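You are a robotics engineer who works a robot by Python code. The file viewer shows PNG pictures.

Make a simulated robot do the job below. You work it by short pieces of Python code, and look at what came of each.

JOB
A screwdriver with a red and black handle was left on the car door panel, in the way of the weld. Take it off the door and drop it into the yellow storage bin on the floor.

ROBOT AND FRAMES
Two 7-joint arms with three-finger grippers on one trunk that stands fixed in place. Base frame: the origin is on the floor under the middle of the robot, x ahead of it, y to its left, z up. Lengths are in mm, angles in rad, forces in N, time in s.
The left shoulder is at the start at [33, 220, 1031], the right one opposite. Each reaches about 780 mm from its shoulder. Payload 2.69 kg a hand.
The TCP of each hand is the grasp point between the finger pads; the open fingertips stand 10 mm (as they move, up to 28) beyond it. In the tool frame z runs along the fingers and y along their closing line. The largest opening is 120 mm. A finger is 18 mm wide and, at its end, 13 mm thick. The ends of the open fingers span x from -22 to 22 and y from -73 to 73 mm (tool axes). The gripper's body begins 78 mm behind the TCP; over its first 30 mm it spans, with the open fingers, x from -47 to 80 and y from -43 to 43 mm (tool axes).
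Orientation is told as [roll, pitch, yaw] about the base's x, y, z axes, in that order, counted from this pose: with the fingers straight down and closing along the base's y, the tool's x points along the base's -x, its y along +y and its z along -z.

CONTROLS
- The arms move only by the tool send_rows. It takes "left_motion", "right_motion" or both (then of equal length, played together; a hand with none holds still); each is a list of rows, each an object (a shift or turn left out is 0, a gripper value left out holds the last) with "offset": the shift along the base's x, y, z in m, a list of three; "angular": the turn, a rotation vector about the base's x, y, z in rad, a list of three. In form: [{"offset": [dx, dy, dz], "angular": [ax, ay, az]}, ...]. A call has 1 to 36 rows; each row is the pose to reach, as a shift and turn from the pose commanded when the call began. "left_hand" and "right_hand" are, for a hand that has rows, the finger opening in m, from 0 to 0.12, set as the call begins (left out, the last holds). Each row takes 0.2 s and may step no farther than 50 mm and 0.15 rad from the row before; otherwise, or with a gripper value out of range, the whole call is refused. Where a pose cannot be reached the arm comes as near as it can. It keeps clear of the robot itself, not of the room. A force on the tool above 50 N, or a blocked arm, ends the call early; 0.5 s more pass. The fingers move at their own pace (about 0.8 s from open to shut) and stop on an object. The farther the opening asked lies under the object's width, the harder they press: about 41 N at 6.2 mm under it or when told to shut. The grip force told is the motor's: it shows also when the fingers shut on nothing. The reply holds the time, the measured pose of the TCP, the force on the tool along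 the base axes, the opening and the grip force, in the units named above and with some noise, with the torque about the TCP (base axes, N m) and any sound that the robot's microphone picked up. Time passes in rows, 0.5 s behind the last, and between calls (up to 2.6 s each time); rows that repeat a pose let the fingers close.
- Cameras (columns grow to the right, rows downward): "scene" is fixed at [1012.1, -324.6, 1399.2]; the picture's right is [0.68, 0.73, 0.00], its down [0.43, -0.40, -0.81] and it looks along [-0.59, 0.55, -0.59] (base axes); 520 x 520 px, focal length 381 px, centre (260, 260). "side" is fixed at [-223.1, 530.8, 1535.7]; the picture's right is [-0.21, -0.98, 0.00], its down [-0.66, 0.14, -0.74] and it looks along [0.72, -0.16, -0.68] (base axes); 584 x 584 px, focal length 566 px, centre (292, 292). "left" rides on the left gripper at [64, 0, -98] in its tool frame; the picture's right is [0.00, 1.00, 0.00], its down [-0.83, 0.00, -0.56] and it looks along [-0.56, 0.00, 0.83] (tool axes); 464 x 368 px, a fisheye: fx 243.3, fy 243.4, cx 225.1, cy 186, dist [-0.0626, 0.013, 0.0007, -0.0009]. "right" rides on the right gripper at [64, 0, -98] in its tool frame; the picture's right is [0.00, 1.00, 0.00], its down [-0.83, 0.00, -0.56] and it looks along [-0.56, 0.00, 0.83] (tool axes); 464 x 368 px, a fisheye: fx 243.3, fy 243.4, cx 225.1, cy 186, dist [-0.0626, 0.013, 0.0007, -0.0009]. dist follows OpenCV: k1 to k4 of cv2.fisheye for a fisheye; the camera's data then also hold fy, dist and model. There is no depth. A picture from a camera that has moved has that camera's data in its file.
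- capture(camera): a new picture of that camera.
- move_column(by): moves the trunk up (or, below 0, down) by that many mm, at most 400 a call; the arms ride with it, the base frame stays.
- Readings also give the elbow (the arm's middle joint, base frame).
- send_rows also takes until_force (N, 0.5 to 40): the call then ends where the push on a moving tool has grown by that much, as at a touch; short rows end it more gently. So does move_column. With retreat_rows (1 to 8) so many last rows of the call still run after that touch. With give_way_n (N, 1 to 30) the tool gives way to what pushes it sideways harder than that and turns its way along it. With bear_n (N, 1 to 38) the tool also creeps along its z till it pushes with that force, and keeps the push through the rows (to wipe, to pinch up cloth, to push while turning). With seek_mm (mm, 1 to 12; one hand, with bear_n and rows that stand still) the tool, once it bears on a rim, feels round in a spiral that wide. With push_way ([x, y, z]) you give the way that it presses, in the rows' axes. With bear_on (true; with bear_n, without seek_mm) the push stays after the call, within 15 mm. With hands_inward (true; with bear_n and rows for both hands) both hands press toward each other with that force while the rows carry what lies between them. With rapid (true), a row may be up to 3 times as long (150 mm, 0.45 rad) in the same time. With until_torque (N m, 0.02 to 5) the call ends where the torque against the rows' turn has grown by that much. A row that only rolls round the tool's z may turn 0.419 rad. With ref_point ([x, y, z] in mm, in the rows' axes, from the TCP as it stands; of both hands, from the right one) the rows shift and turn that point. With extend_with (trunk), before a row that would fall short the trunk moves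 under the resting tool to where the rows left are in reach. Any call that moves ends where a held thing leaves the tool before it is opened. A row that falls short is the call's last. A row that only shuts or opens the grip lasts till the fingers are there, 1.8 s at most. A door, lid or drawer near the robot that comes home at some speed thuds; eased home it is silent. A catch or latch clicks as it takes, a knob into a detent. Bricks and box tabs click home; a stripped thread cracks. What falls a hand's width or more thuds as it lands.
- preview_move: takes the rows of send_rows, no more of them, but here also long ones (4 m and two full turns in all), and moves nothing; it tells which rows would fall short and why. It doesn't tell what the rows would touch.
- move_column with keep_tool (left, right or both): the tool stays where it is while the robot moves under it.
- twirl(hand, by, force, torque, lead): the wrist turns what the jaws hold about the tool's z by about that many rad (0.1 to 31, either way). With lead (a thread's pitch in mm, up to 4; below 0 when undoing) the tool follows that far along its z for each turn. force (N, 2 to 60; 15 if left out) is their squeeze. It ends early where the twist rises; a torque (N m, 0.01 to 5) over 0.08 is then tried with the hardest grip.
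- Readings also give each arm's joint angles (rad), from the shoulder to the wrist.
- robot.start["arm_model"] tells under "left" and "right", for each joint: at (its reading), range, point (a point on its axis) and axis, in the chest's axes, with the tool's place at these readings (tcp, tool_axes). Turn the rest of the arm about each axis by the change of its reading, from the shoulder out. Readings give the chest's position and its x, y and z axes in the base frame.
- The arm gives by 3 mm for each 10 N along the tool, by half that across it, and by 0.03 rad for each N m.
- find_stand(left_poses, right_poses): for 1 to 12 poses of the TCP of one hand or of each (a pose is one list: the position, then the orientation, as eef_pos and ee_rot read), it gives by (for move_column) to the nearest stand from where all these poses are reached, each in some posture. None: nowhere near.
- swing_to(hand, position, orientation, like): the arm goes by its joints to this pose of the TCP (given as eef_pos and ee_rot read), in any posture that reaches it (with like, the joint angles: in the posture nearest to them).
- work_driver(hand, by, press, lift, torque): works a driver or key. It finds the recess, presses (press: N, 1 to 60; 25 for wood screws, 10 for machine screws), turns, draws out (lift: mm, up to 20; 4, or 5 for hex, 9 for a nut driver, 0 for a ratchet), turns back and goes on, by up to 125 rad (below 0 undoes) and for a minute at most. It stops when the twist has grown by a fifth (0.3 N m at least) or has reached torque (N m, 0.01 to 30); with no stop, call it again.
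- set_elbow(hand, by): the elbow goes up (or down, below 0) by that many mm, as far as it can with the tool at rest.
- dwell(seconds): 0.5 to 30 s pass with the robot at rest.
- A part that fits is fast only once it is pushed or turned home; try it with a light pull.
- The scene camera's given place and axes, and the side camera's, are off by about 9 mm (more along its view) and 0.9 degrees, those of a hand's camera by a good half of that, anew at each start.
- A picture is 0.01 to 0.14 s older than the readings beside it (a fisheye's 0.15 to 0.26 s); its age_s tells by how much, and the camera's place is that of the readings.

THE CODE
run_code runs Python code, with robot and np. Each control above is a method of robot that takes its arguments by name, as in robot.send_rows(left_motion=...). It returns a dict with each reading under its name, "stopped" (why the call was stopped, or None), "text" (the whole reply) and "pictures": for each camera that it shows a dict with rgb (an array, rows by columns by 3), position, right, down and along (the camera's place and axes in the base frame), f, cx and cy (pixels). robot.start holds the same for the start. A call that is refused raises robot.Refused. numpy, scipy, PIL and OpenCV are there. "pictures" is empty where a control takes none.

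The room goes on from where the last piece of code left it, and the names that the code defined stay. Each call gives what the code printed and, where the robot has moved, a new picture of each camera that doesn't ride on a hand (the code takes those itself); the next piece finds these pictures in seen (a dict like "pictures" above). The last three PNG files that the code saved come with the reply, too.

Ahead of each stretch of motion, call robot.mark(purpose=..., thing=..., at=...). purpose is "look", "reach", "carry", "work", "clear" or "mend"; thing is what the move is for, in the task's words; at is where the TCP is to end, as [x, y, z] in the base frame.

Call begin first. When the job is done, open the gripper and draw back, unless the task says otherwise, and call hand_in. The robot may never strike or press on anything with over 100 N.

Request:
begin()

```text
The code runs in /workdir/runs/start0.
t: 0.0
left_eef_pos: [280.6, 388.6, 1194.2]
left_ee_rot: [0.0, -0.002, 0.001]
left_force: [-0.4, -0.3, -1.7]
left_ft_torque: [0.0, 0.0, -0.04]
left_opening: 120.0
left_finger_force: 0.1
left_joint angles: [2.96, -0.248, -1.456, 1.262, 0.585, -1.991, -1.176]
left_elbow: [172.1, 179.1, 1282.8]
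right_eef_pos: [281.1, 12.6, 1170.0]
right_ee_rot: [0.001, -0.002, 0.0]
right_force: [-0.9, 0.5, -0.3]
right_ft_torque: [-0.04, -0.02, 0.0]
right_opening: 120.0
right_finger_force: 0.0
right_joint angles: [2.948, 0.077, 1.428, 1.196, -0.55, -1.89, 1.215]
right_elbow: [180.0, -213.2, 1281.9]
trunk travel left (down, up): [-395.0, 43.0]
chest position: [13.8, -1.3, 1036.4]
chest axes: [[0.9491, -0.0002, -0.3149], [0.0002, 1.0, 0.0], [0.3149, -0.0001, 0.9491]]
at 0 s; pictures: scene, side
```

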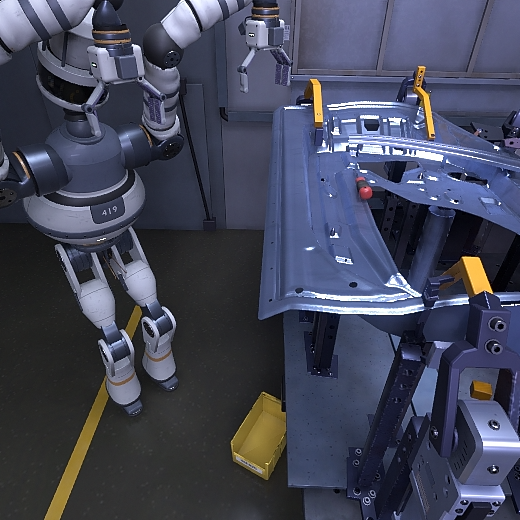

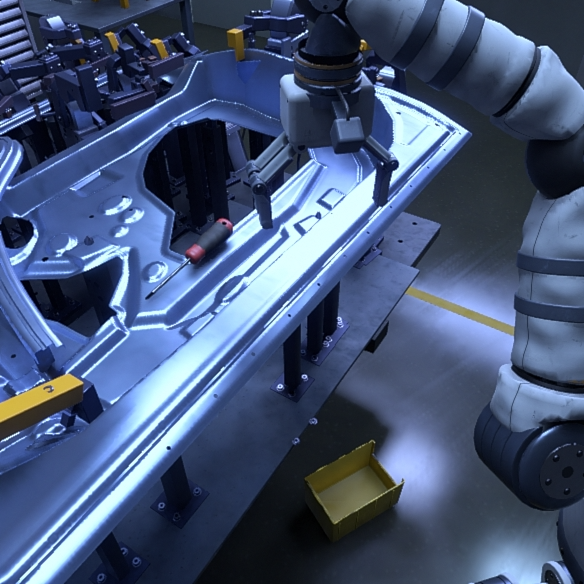

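```python
from PIL import Image
import cv2
print(robot.start.keys())
P=robot.start['pictures']
for k,v in P.items():
    print(k,{a:b for a,b in v.items() if a!='rgb'})
def crop(p,box,s,name):
    im=Image.fromarray(np.asarray(p['rgb']).astype(np.uint8)).crop(box)
    im=im.resize((im.width*s,im.height*s),Image.BICUBIC); im.save(name)
crop(P['scene'],(320,140,420,240),9,'a.png')
crop(P['side'],(130,195,260,325),7,'b.png')
L=robot.capture(camera='left');R=robot.capture(camera='right')
print(L['text'])
l=L['pictures']['left'];r=R['pictures']['right']
print({a:b for a,b in l.items() if a!='rgb'})
Image.fromarray(np.hstack([l['rgb'],r['rgb']]).astype(np.uint8)).resize((464*4,368*2),Image.BICUBIC).save('c.png')
print(robot.start['arm_model'])
```

```text
dict_keys(['stopped', 'text', 't', 'left_eef_pos', 'left_ee_rot', 'left_force', 'left_ft_torque', 'left_opening', 'left_finger_force', 'left_joint angles', 'left_elbow', 'right_eef_pos', 'right_ee_rot', 'right_force', 'right_ft_torque', 'right_opening', 'right_finger_force', 'right_joint angles', 'right_elbow', 'trunk travel left (down, up)', 'chest position', 'chest axes', 'pictures', 'arm_model'])
scene {'position': array([1012.1, -324.6, 1399.2]), 'right': array([0.6844, 0.7291, 0.    ]), 'down': array([ 0.4285, -0.4022, -0.8091]), 'along': array([-0.59  ,  0.5537, -0.5876]), 'f': 381.4, 'cx': 260.0, 'cy': 260.0, 'age_s': 0.041}
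right {'position': array([ 215.4,   12.4, 1268.4]), 'right': array([-3.9e-03,  1.0e+00, -1.0e-04]), 'down': array([0.83  , 0.0032, 0.5579]), 'along': array([ 0.5578,  0.0021, -0.83  ]), 'f': 243.3, 'cx': 225.1, 'cy': 186.0, 'fy': 243.4, 'dist': array([-0.0626,  0.013 ,  0.0007, -0.0009]), 'model': 'fisheye', 'age_s': 0.198}
left {'position': array([ 216.1,  388.4, 1291.6]), 'right': array([0.0015, 1.    , 0.0011]), 'down': array([ 0.8302, -0.0019,  0.5574]), 'along': array([ 5.574e-01,  1.000e-04, -8.303e-01]), 'f': 243.3, 'cx': 225.1, 'cy': 186.0, 'fy': 243.4, 'dist': array([-0.0626,  0.013 ,  0.0007, -0.0009]), 'model': 'fisheye', 'age_s': 0.199}
side {'position': array([-223.1,  530.8, 1535.7]), 'right': array([-0.2139, -0.9769,  0.    ]), 'down': array([-0.6594,  0.1444, -0.7378]), 'along': array([ 0.7207, -0.1578, -0.6751]), 'f': 566.4, 'cx': 292.0, 'cy': 292.0, 'age_s': 0.049}
taken
{'position': array([ 216.1,  388.4, 1291.6]), 'right': array([0.0015, 1.    , 0.0011]), 'down': array([ 0.8302, -0.0019,  0.5574]), 'along': array([ 5.574e-01,  1.000e-04, -8.303e-01]), 'f': 243.3, 'cx': 225.1, 'cy': 186.0, 'fy': 243.4, 'dist': array([-0.0626,  0.013 ,  0.0007, -0.0009]), 'model': 'fisheye', 'age_s': 0.199}
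{'left': {'at': [2.96008, -0.24696, -1.45491, 1.26152, 0.58416, -1.99055, -1.17722], 'range': [[-1.15192, 2.96706], [-0.40143, 2.56563], [-2.56563, 2.56563], [0.03491, 2.51327], [-2.86234, 2.86234], [-2.00713, 2.00713], [-3.00197, 3.00197]], 'point': [[20.0, 154.2, 0.0], [20.0, 220.2, 0.0], [35.3, 198.9, 83.3], [75.5, 176.3, 283.9], [96.3, 233.9, 350.6], [133.5, 388.0, 441.6], [150.9, 388.0, 389.4]], 'axis': [[0.0, -1.0, 0.0], [-0.9836, 0.0, 0.1806], [-0.1751, 0.2445, -0.9537], [-0.9719, 0.1121, 0.2072], [-0.2034, -0.8431, -0.4979], [0.8762, -0.3836, 0.2916], [-0.316, -0.0006, 0.9487]], 'slides': [False, False, False, False, False, False, False], 'tcp': [203.1, 388.1, 232.5], 'tool_axes': [[-0.9487, 0.0001, -0.316], [-0.0001, 1.0, 0.0006], [0.316, 0.0006, -0.9487]]}, 'right': {'at': [2.94769, 0.07732, 1.42716, 1.19503, -0.55048, -1.89072, 1.21423], 'range': [[-1.15192, 2.96706], [-0.40143, 2.56563], [-2.56563, 2.56563], [0.03491, 2.51327], [-2.86234, 2.86234], [-2.00713, 2.00713], [-3.00197, 3.00197]], 'point': [[20.0, -154.2, 0.0], [20.0, -220.2, 0.0], [36.8, -227.0, 85.5], [80.3, -214.8, 286.2], [102.3, -150.5, 346.2], [141.6, 12.0, 419.9], [158.9, 12.1, 367.7]], 'axis': [[0.0, -1.0, 0.0], [0.9813, 0.0, -0.1927], [0.1921, -0.0772, 0.9783], [-0.969, 0.1428, 0.2015], [0.2149, 0.8895, 0.4032], [0.8895, -0.3487, 0.2952], [0.3151, 0.0004, -0.949]], 'slides': [False, False, False, False, False, False, False], 'tcp': [211.0, 12.1, 210.7], 'tool_axes': [[-0.949, -0.0003, -0.3151], [-0.0004, 1.0, 0.0003], [0.3151, 0.0004, -0.949]]}}
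at 0 s; pictures: a.png, b.png, c.png
```

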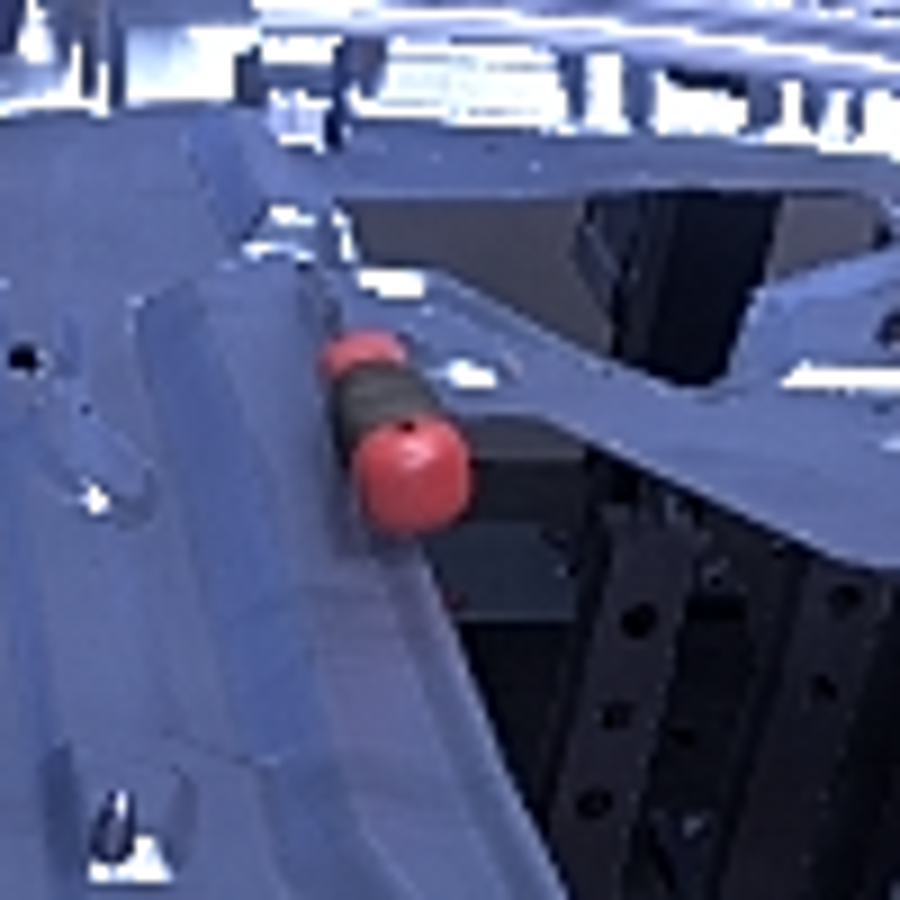

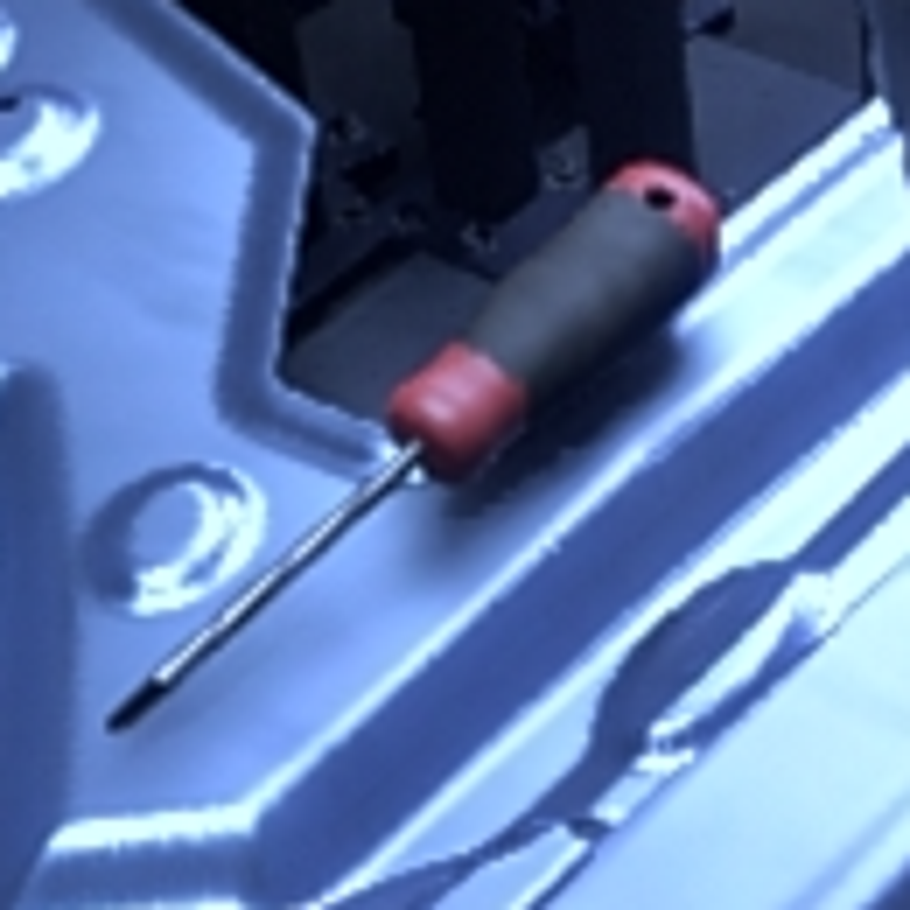

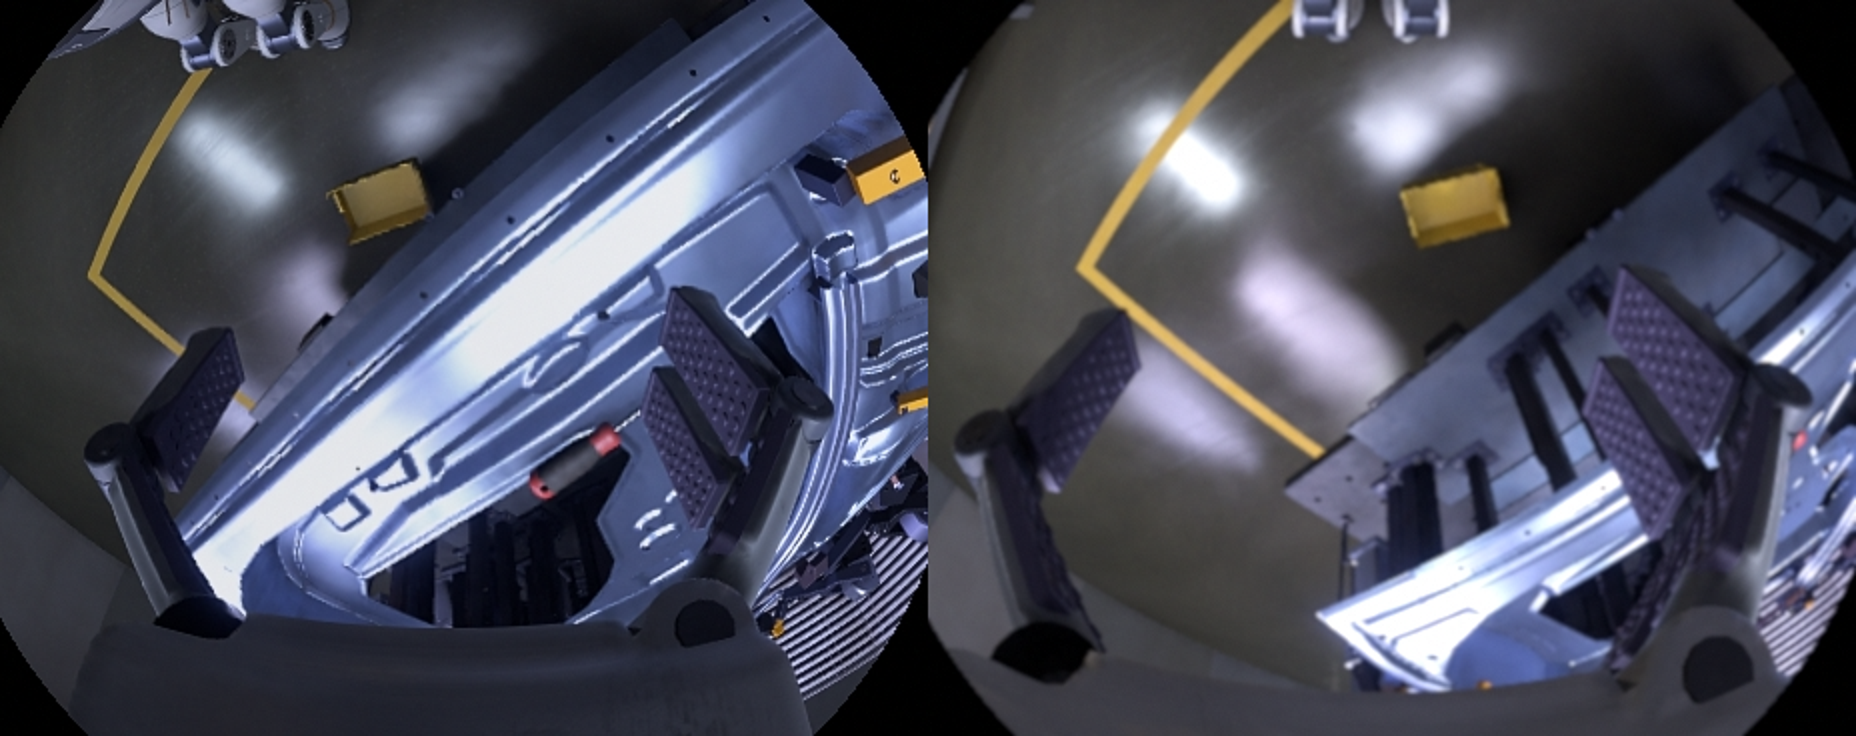

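```python
def ray(p,u,v):
    if p.get('model')=='fisheye':
        K=np.array([[p['f'],0,p['cx']],[0,p['fy'],p['cy']],[0,0,1.]])
        xd=(u-p['cx'])/p['f']; yd=(v-p['cy'])/p['fy']; td=np.hypot(xd,yd); k=p['dist']; t=td
        for _ in range(30):
            f=t*(1+k[0]*t**2+k[1]*t**4+k[2]*t**6+k[3]*t**8)-td
            df=1+3*k[0]*t**2+5*k[1]*t**4+7*k[2]*t**6+9*k[3]*t**8
            t-=f/df
        d=np.array([xd/td*np.sin(t),yd/td*np.sin(t),np.cos(t)])
    else:
        d=np.array([(u-p['cx'])/p['f'],(v-p['cy'])/p['f'],1.])
    w=d[0]*p['right']+d[1]*p['down']+d[2]*p['along']
    return np.array(p['position'],float),w/np.linalg.norm(w)
def proj(p,X):
    d=np.array(X,float)-p['position']; x,y,z=d@p['right'],d@p['down'],d@p['along']
    if p.get('model')=='fisheye':
        r=np.hypot(x,y);t=np.arctan2(r,z);k=p['dist'];td=t*(1+k[0]*t**2+k[1]*t**4+k[2]*t**6+k[3]*t**8)
        return np.array([p['cx']+p['f']*td*x/r,p['cy']+p['fy']*td*y/r])
    return np.array([p['cx']+p['f']*x/z,p['cy']+p['f']*y/z])
def tri(*obs):
    A=np.zeros((3,3));b=np.zeros(3);rs=[ray(*o) for o in obs]
    for o,d in rs:
        M=np.eye(3)-np.outer(d,d);A+=M;b+=M@o
    X=np.linalg.solve(A,b)
    return X.round(1),[round(float(np.linalg.norm(np.cross(X-o,d))),1) for o,d in rs]
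def onz(p,u,v,z):
    o,d=ray(p,u,v);return (o+d*(z-o[2])/d[2]).round(1)
sc,sd=P['scene'],P['side']
crop(l,(245,185,345,285),9,'a.png')
def grid(items,name):
    ims=[]
    for p,box,s in items:
        im=Image.fromarray(np.asarray(p['rgb']).astype(np.uint8)).crop(box)
        ims.append(im.resize((im.width*s,im.height*s),Image.BICUBIC))
    W=sum(i.width for i in ims);H=max(i.height for i in ims)
    o=Image.new('RGB',(W,H));x=0
    for i in ims:o.paste(i,(x,0));x+=i.width
    o.save(name)
grid([(sc,(210,380,310,490),8),(sd,(295,430,415,550),8)],'b.png')
grid([(l,(150,65,230,135),10),(r,(225,65,305,135),10)],'c.png')
```

```text
at 0 s; pictures: a.png, b.png, c.png
```

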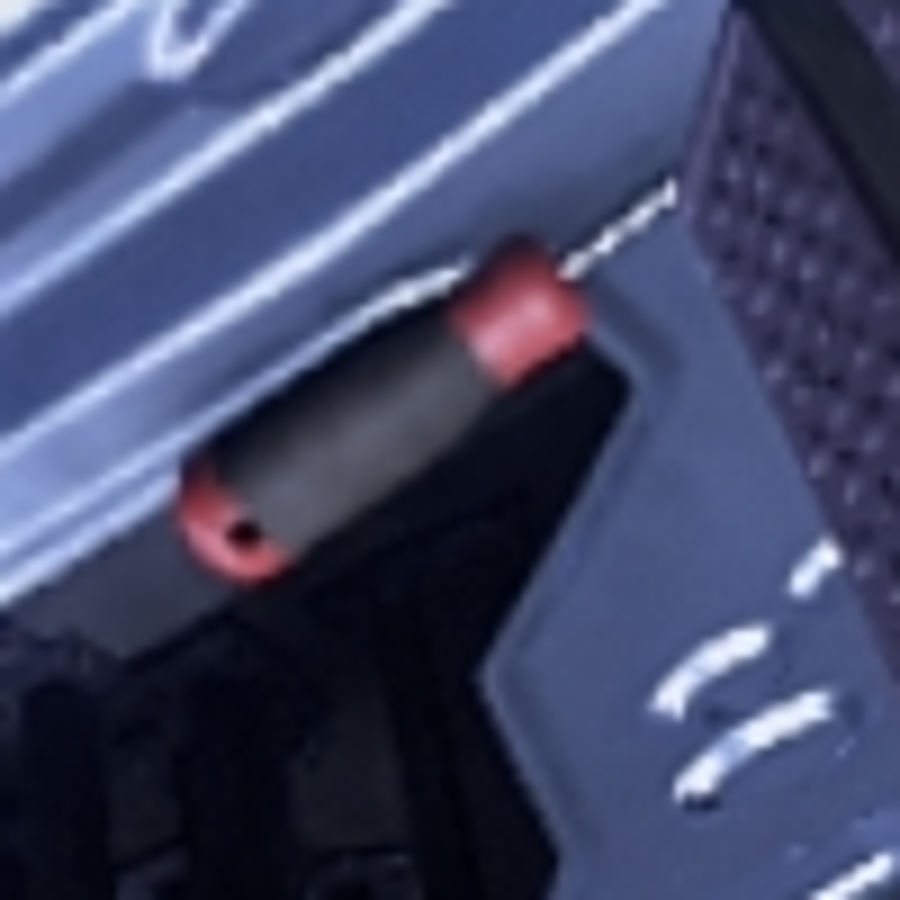

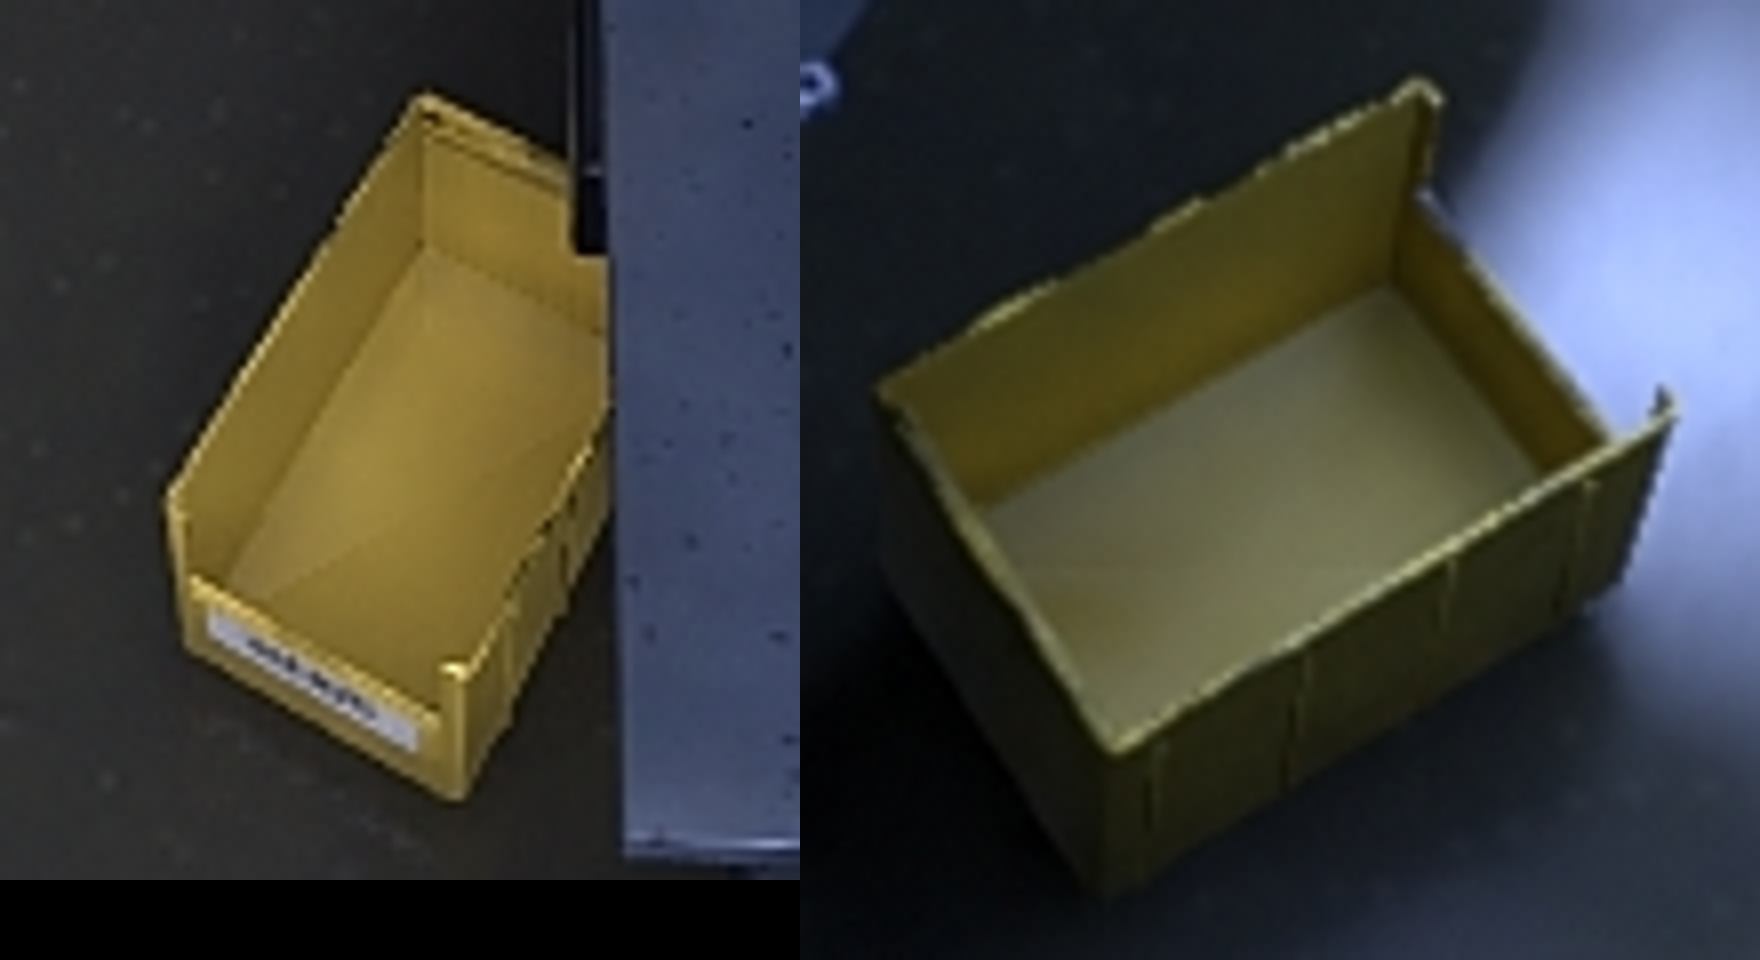

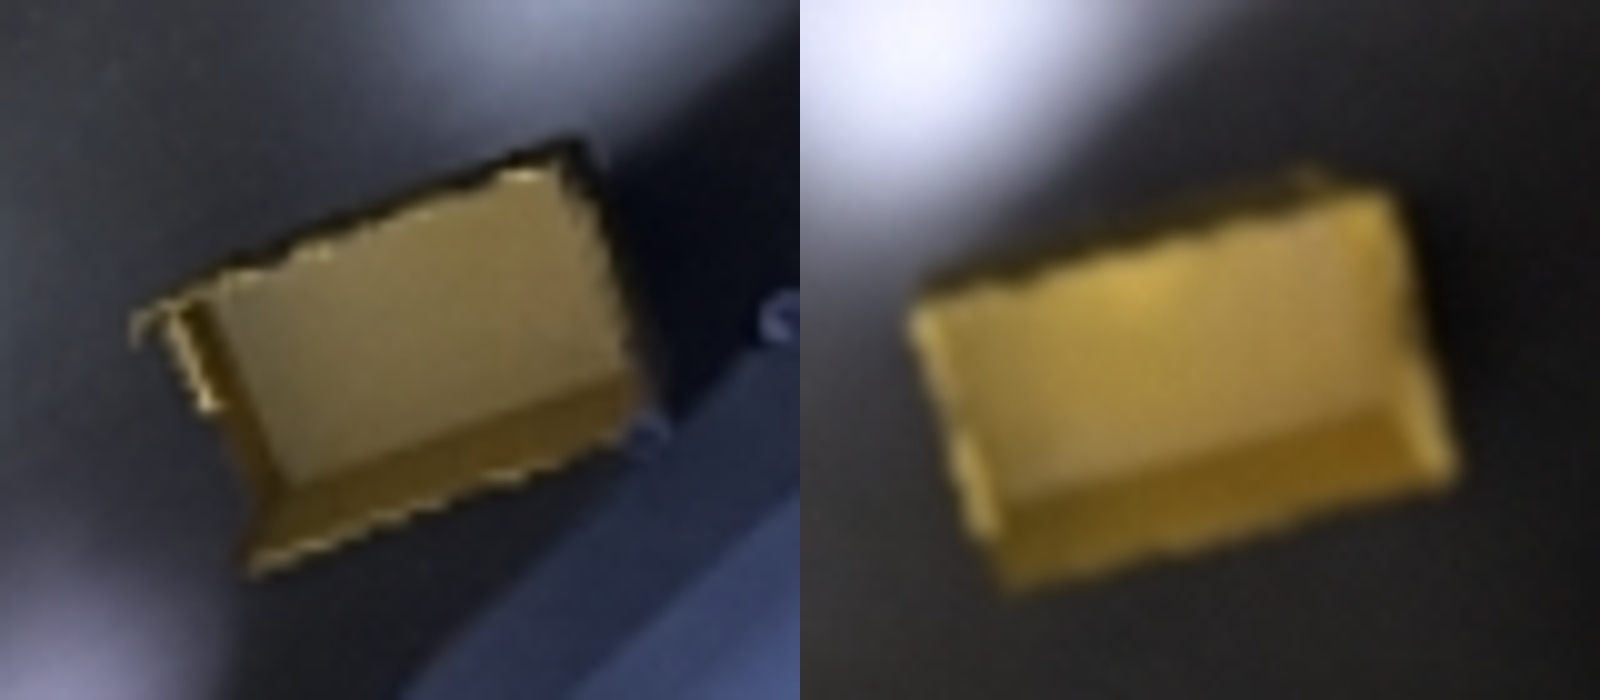

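```python
S=lambda x,y:(sc,320+x/9,140+y/9); D=lambda x,y:(sd,130+x/7,195+y/7); Lf=lambda x,y:(l,245+x/9,185+y/9)
print('hole',tri(S(407,426),D(657,196),Lf(243,532)))
print(' pairs',tri(S(407,426),D(657,196)),tri(D(657,196),Lf(243,532)),tri(S(407,426),Lf(243,532)))
print('shaft root',tri(D(418,448),Lf(562,274)))
print('collar ctr',tri(D(458,412),Lf(520,308),S(365,372)))
print('tip',tri(D(110,725),S(303,265)))
S2=lambda x,y:(sc,210+x/8,380+y/8); D2=lambda x,y:(sd,295+(x-800)/8,430+y/8)
L2=lambda x,y:(l,150+x/10,65+y/10); R2=lambda x,y:(r,225+(x-800)/10,65+y/10)
print('bin back near',tri(S2(422,97),D2(1115,750),L2(560,165),R2(1385,195)))
print('bin back far',tri(D2(880,390),L2(650,430),R2(1458,478)))
print('bin front near',tri(S2(170,495),D2(1675,410),L2(135,315),R2(912,310)))
print('bin front far',tri(S2(460,672),D2(1420,82),L2(250,575),R2(1010,592)))
print('bottom front far',tri(S2(460,797),D2(1392,285),L2(297,485)))
print('door corner',tri((sc,259,319),(sd,472,134),(r,(1316-928)/2,613/2)))
for k,p in (('a',sc),('b',sd)):
    crop(p,(0,0,p['rgb'].shape[1],p['rgb'].shape[0]),3,k+'.png')
crop(l,(0,0,464,368),4,'c.png')
```

```text
hole (array([550.9, 475.2, 986. ]), [4.0, 2.0, 2.0])
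 pairs (array([550.4, 474.8, 985.3]), [3.0, 3.0]) (array([552.8, 476.5, 986.6]), [0.0, 0.0]) (array([550.4, 474.5, 985.5]), [3.0, 3.0])
shaft root (array([500.3, 540.8, 964.5]), [1.7, 1.7])
collar ctr (array([502.5, 529.3, 969.6]), [0.6, 3.7, 4.0])
tip (array([424.2, 610. , 956.1]), [3.4, 3.4])
bin back near (array([391.9, 288.1, 150.5]), [12.0, 1.6, 12.7, 4.2])
bin back far (array([533.5, 335.1, 145.2]), [5.4, 5.7, 3.8])
bin front near (array([460.1,  74.7, 150.4]), [10.3, 4.7, 15.8, 10.5])
bin front far (array([598.4, 119.8, 151.1]), [16.9, 3.7, 19.0, 8.1])
bottom front far (array([588.8, 125.2,  27.2]), [13.1, 8.6, 17.0])
door corner (array([ 724.9,  -52.9, 1005.4]), [3.2, 7.1, 4.8])
at 0 s; pictures: a.png, b.png, c.png
```

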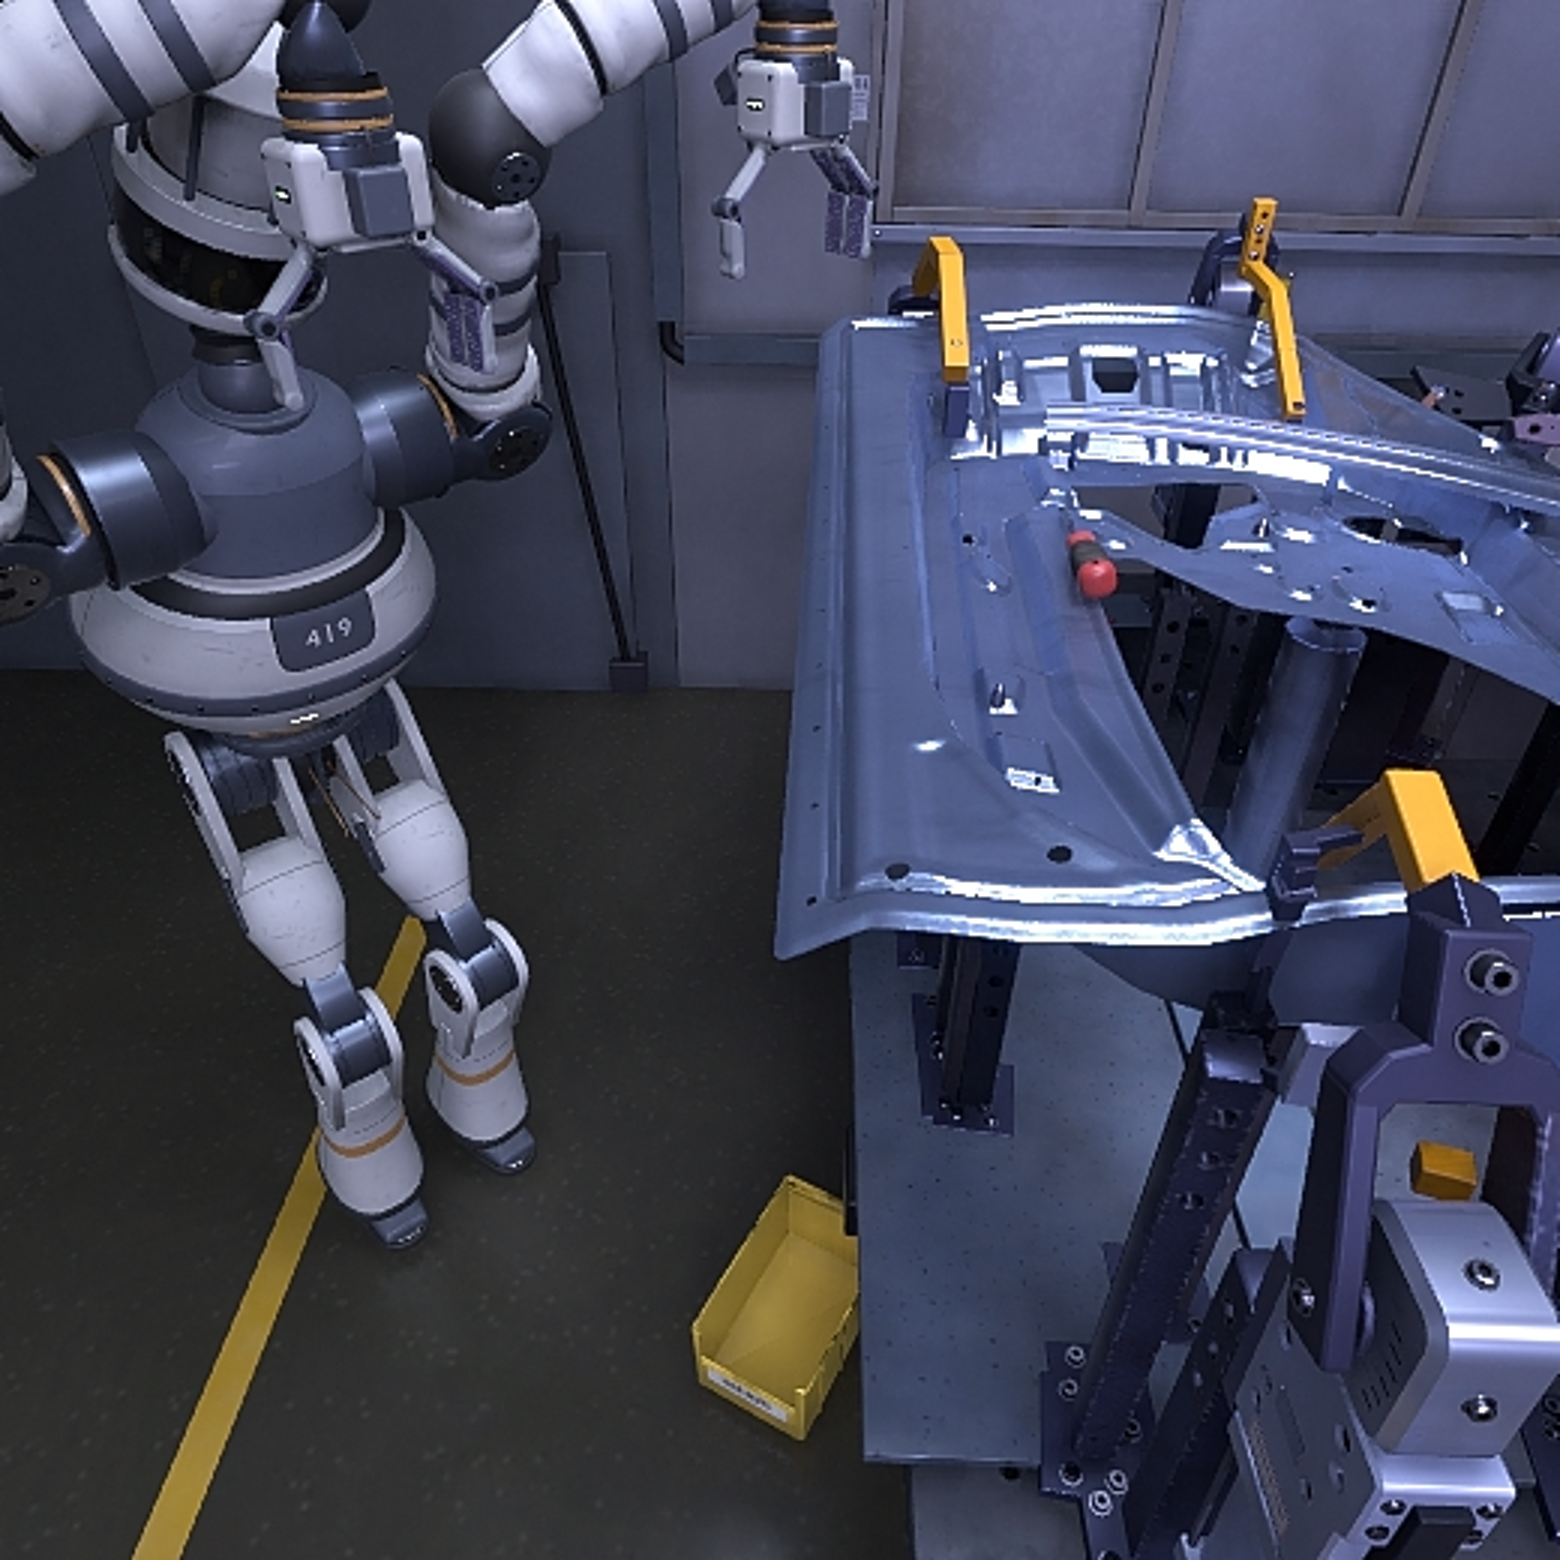

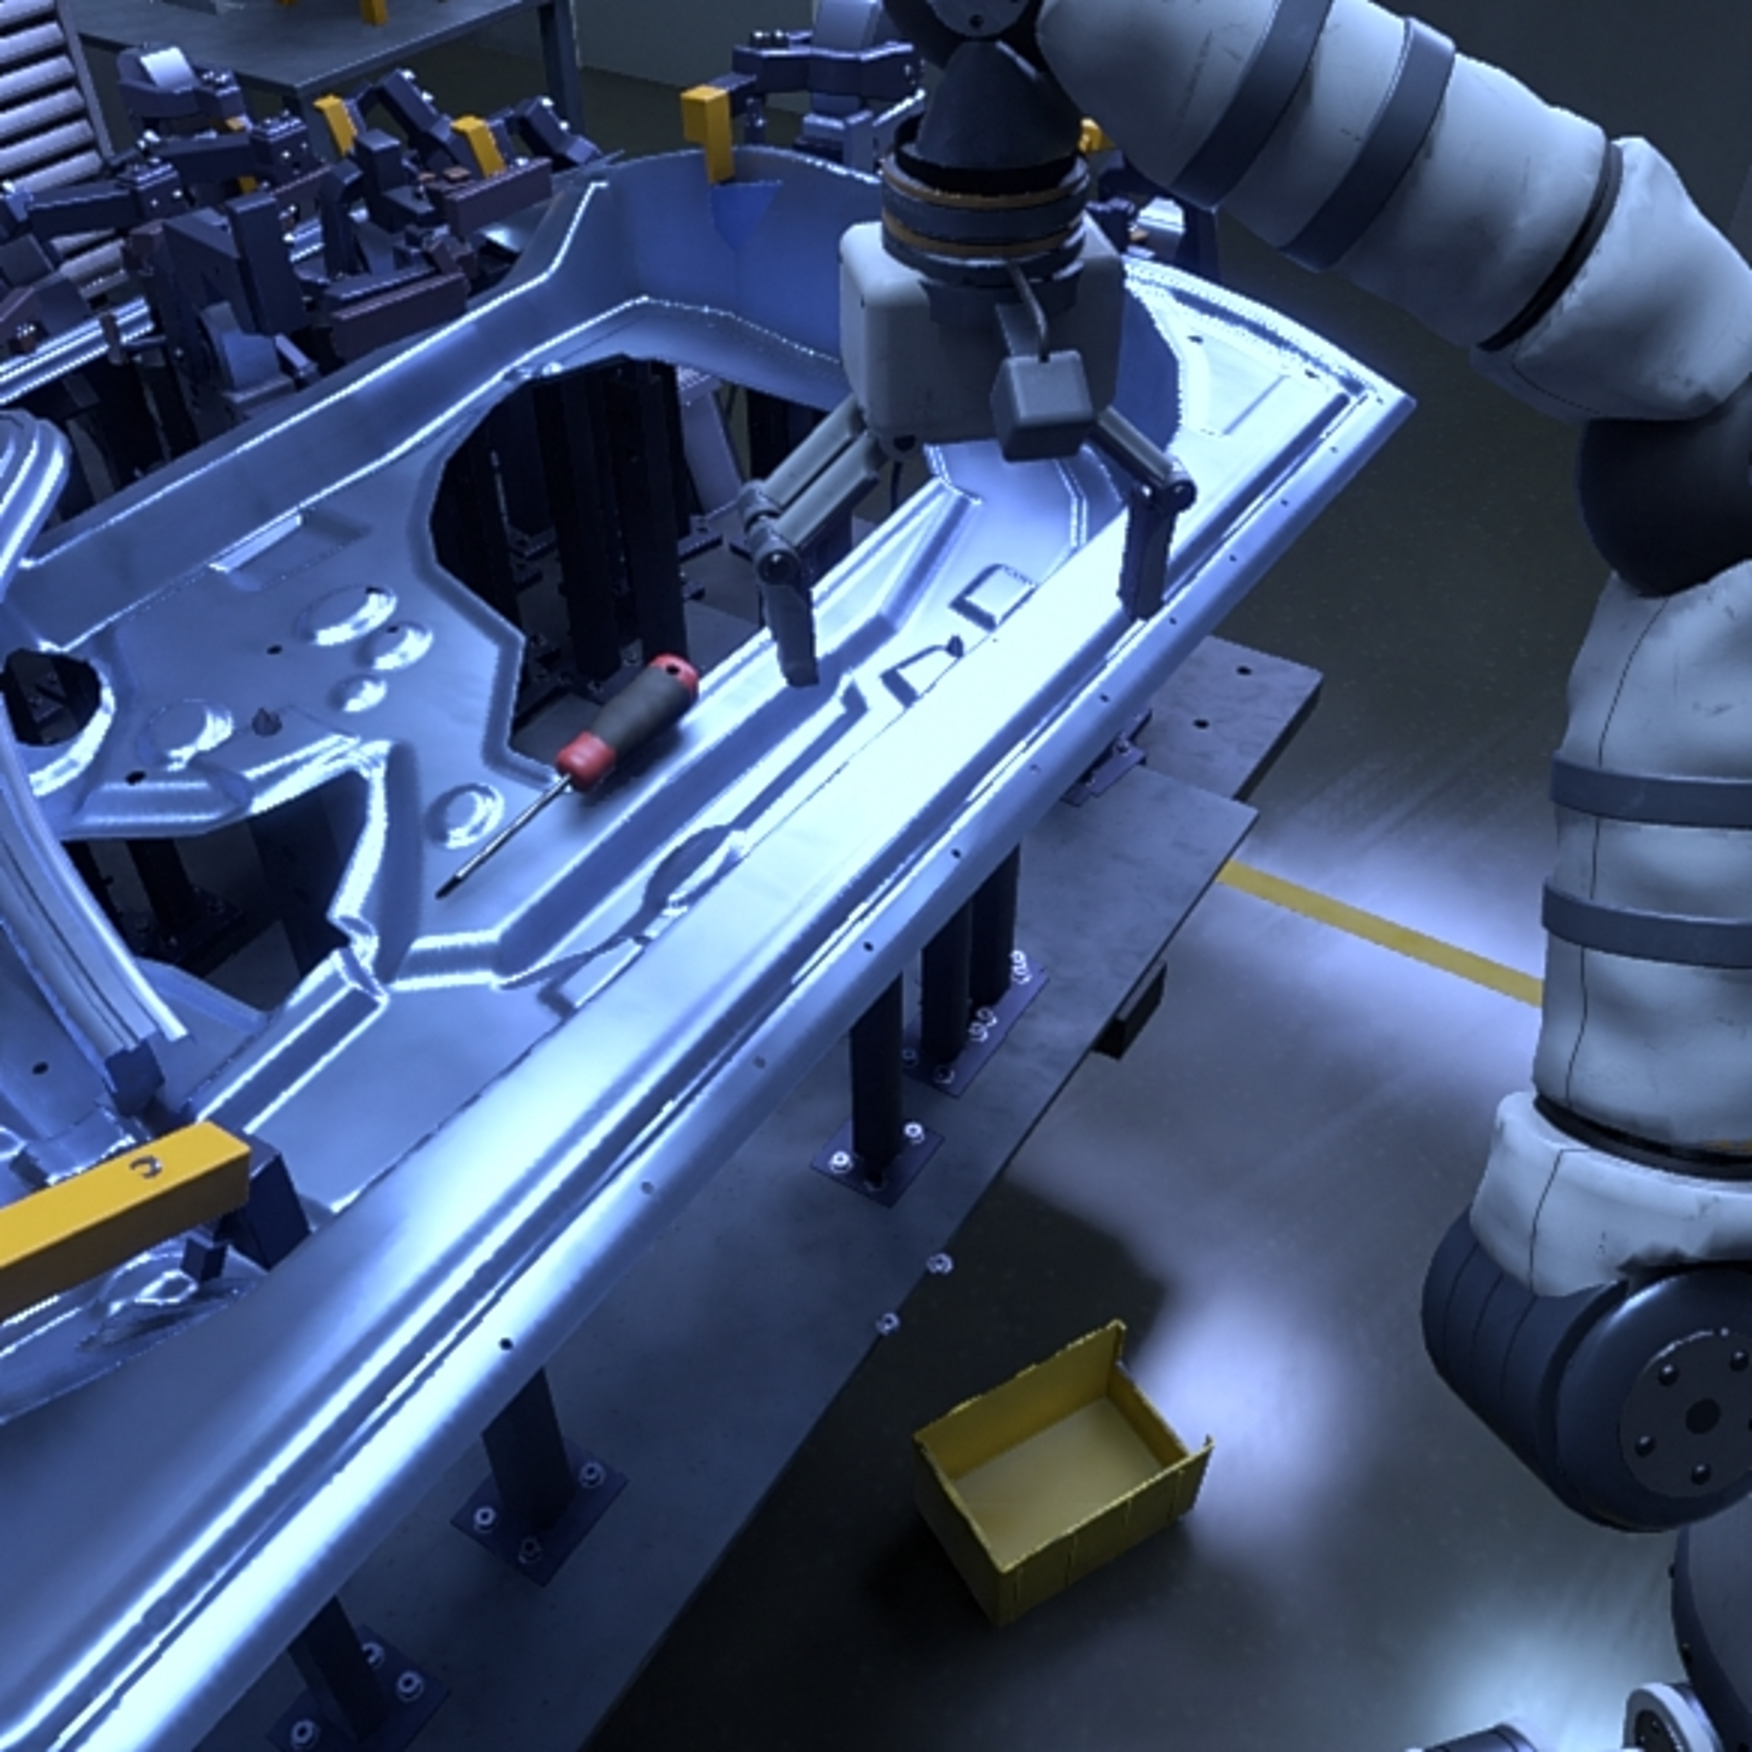

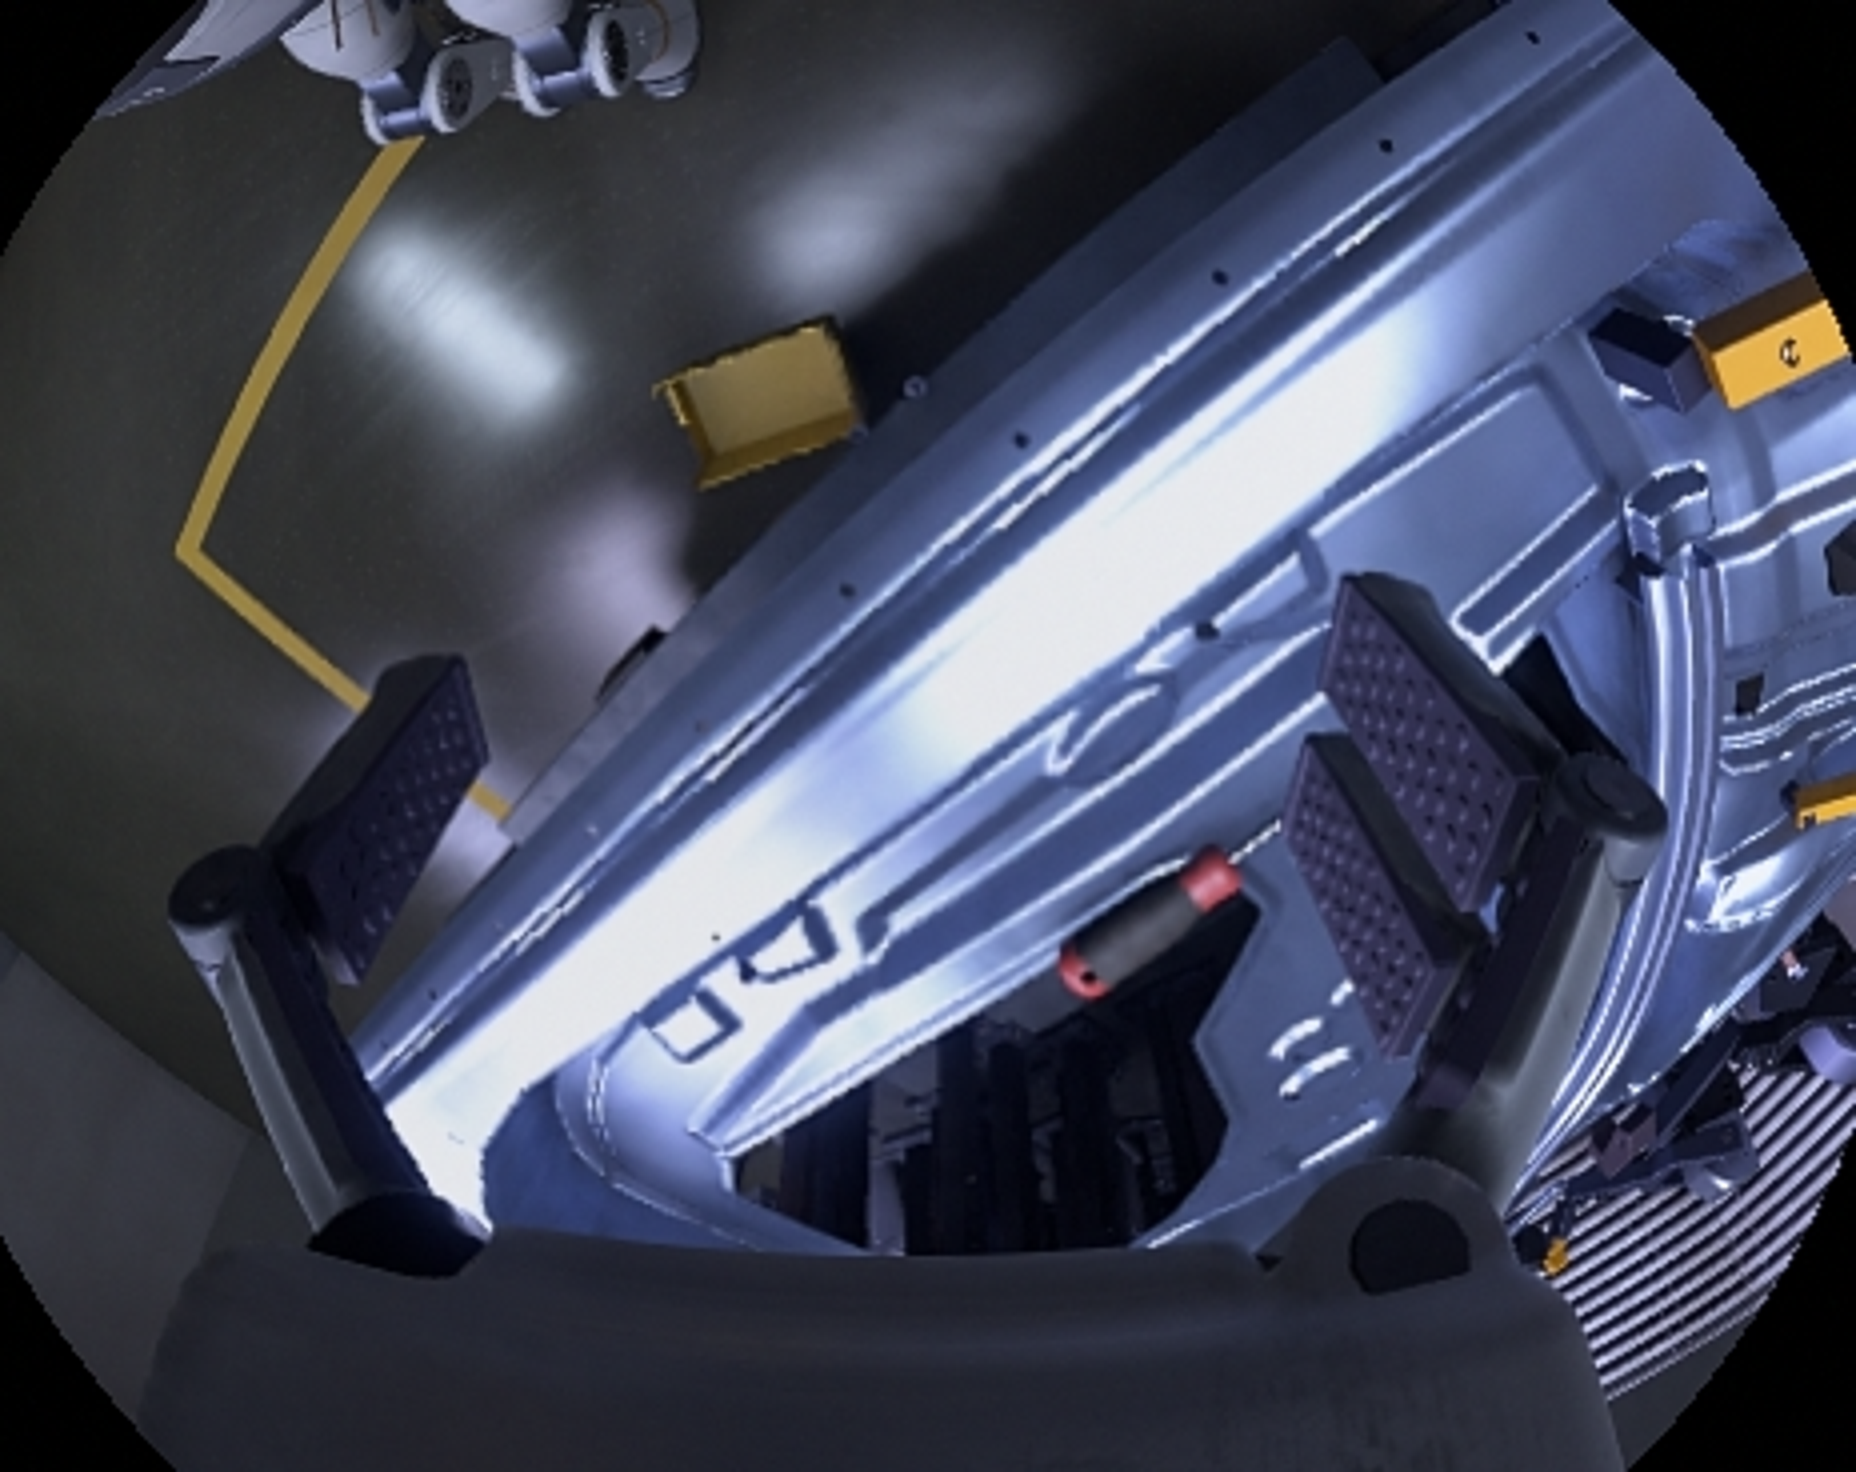

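```python
hs=[(505,1343),(648,1187),(760,1062),(868,946),(956,853),(1035,768),(1104,698),(1173,621),(1232,558),(1284,503),(1334,449),(1379,399)]
hl=[(1532,37),(1385,146),(1219,277),(1020,440),(847,590),(700,727),(592,830),(498,927),(432,995),(383,1046)]
for h in hs: print('s',onz(sd,h[0]/3,h[1]/3,1005))
for h in hl: print('l',onz(l,h[0]/4,h[1]/4,1005))
print('plate corner',tri((sd,1257/3,812/3),(sc,864/3,1458/3),(r,(1349-928)/2,428/2)))
print('bolt1',tri((sd,888/3,1324/3),(l,916/4,386/4),(r,(1617-928)/2,214/2)))
print('bolt2',tri((sd,939/3,1264/3),(l,858/4,433/4),(r,(1592-928)/2,234/2)))
print('line corner',tri((l,186/4,551/4),(r,(1086-928)/2,267/2)))
print('lower plate corner',tri((sd,1322/3,672/3),(r,(1285-928)/2,487/2)))
crop(r,(0,0,464,368),4,'c.png')
```

```text
s [ 131.3  588.3 1005. ]
s [ 188.8  530.6 1005. ]
s [ 242.5  477.9 1005. ]
s [ 299.4  420.  1005. ]
s [ 351.   366.6 1005. ]
s [ 404.2  312.5 1005. ]
s [ 452.5  260.9 1005. ]
s [ 512.5  201.5 1005. ]
s [ 566.8  145.9 1005. ]
s [ 618.8   92.2 1005. ]
s [ 675.    35.1 1005. ]
s [ 732.3  -22.1 1005. ]
l [ 128.2  597.2 1005. ]
l [ 186.6  538.4 1005. ]
l [ 240.2  484.2 1005. ]
l [ 297.1  425.  1005. ]
l [ 348.4  371.2 1005. ]
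l [ 401.  317. 1005.]
l [ 449.1  266.5 1005. ]
l [ 506.9  207.9 1005. ]
l [ 559.8  152.9 1005. ]
l [ 610.3  100.  1005. ]
plate corner (array([798.1, -37.7, 584.9]), [7.7, 6.8, 2.0])
bolt1 (array([376.6, 395.1, 577. ]), [4.0, 5.5, 2.1])
bolt2 (array([413.7, 352.2, 579.5]), [3.9, 4.9, 1.4])
line corner (array([  711.2, -1022.8,  -132.8]), [1.0, 1.0])
lower plate corner (array([1009.3, -188.8,  555.4]), [6.9, 6.9])
at 0 s; pictures: c.png
```

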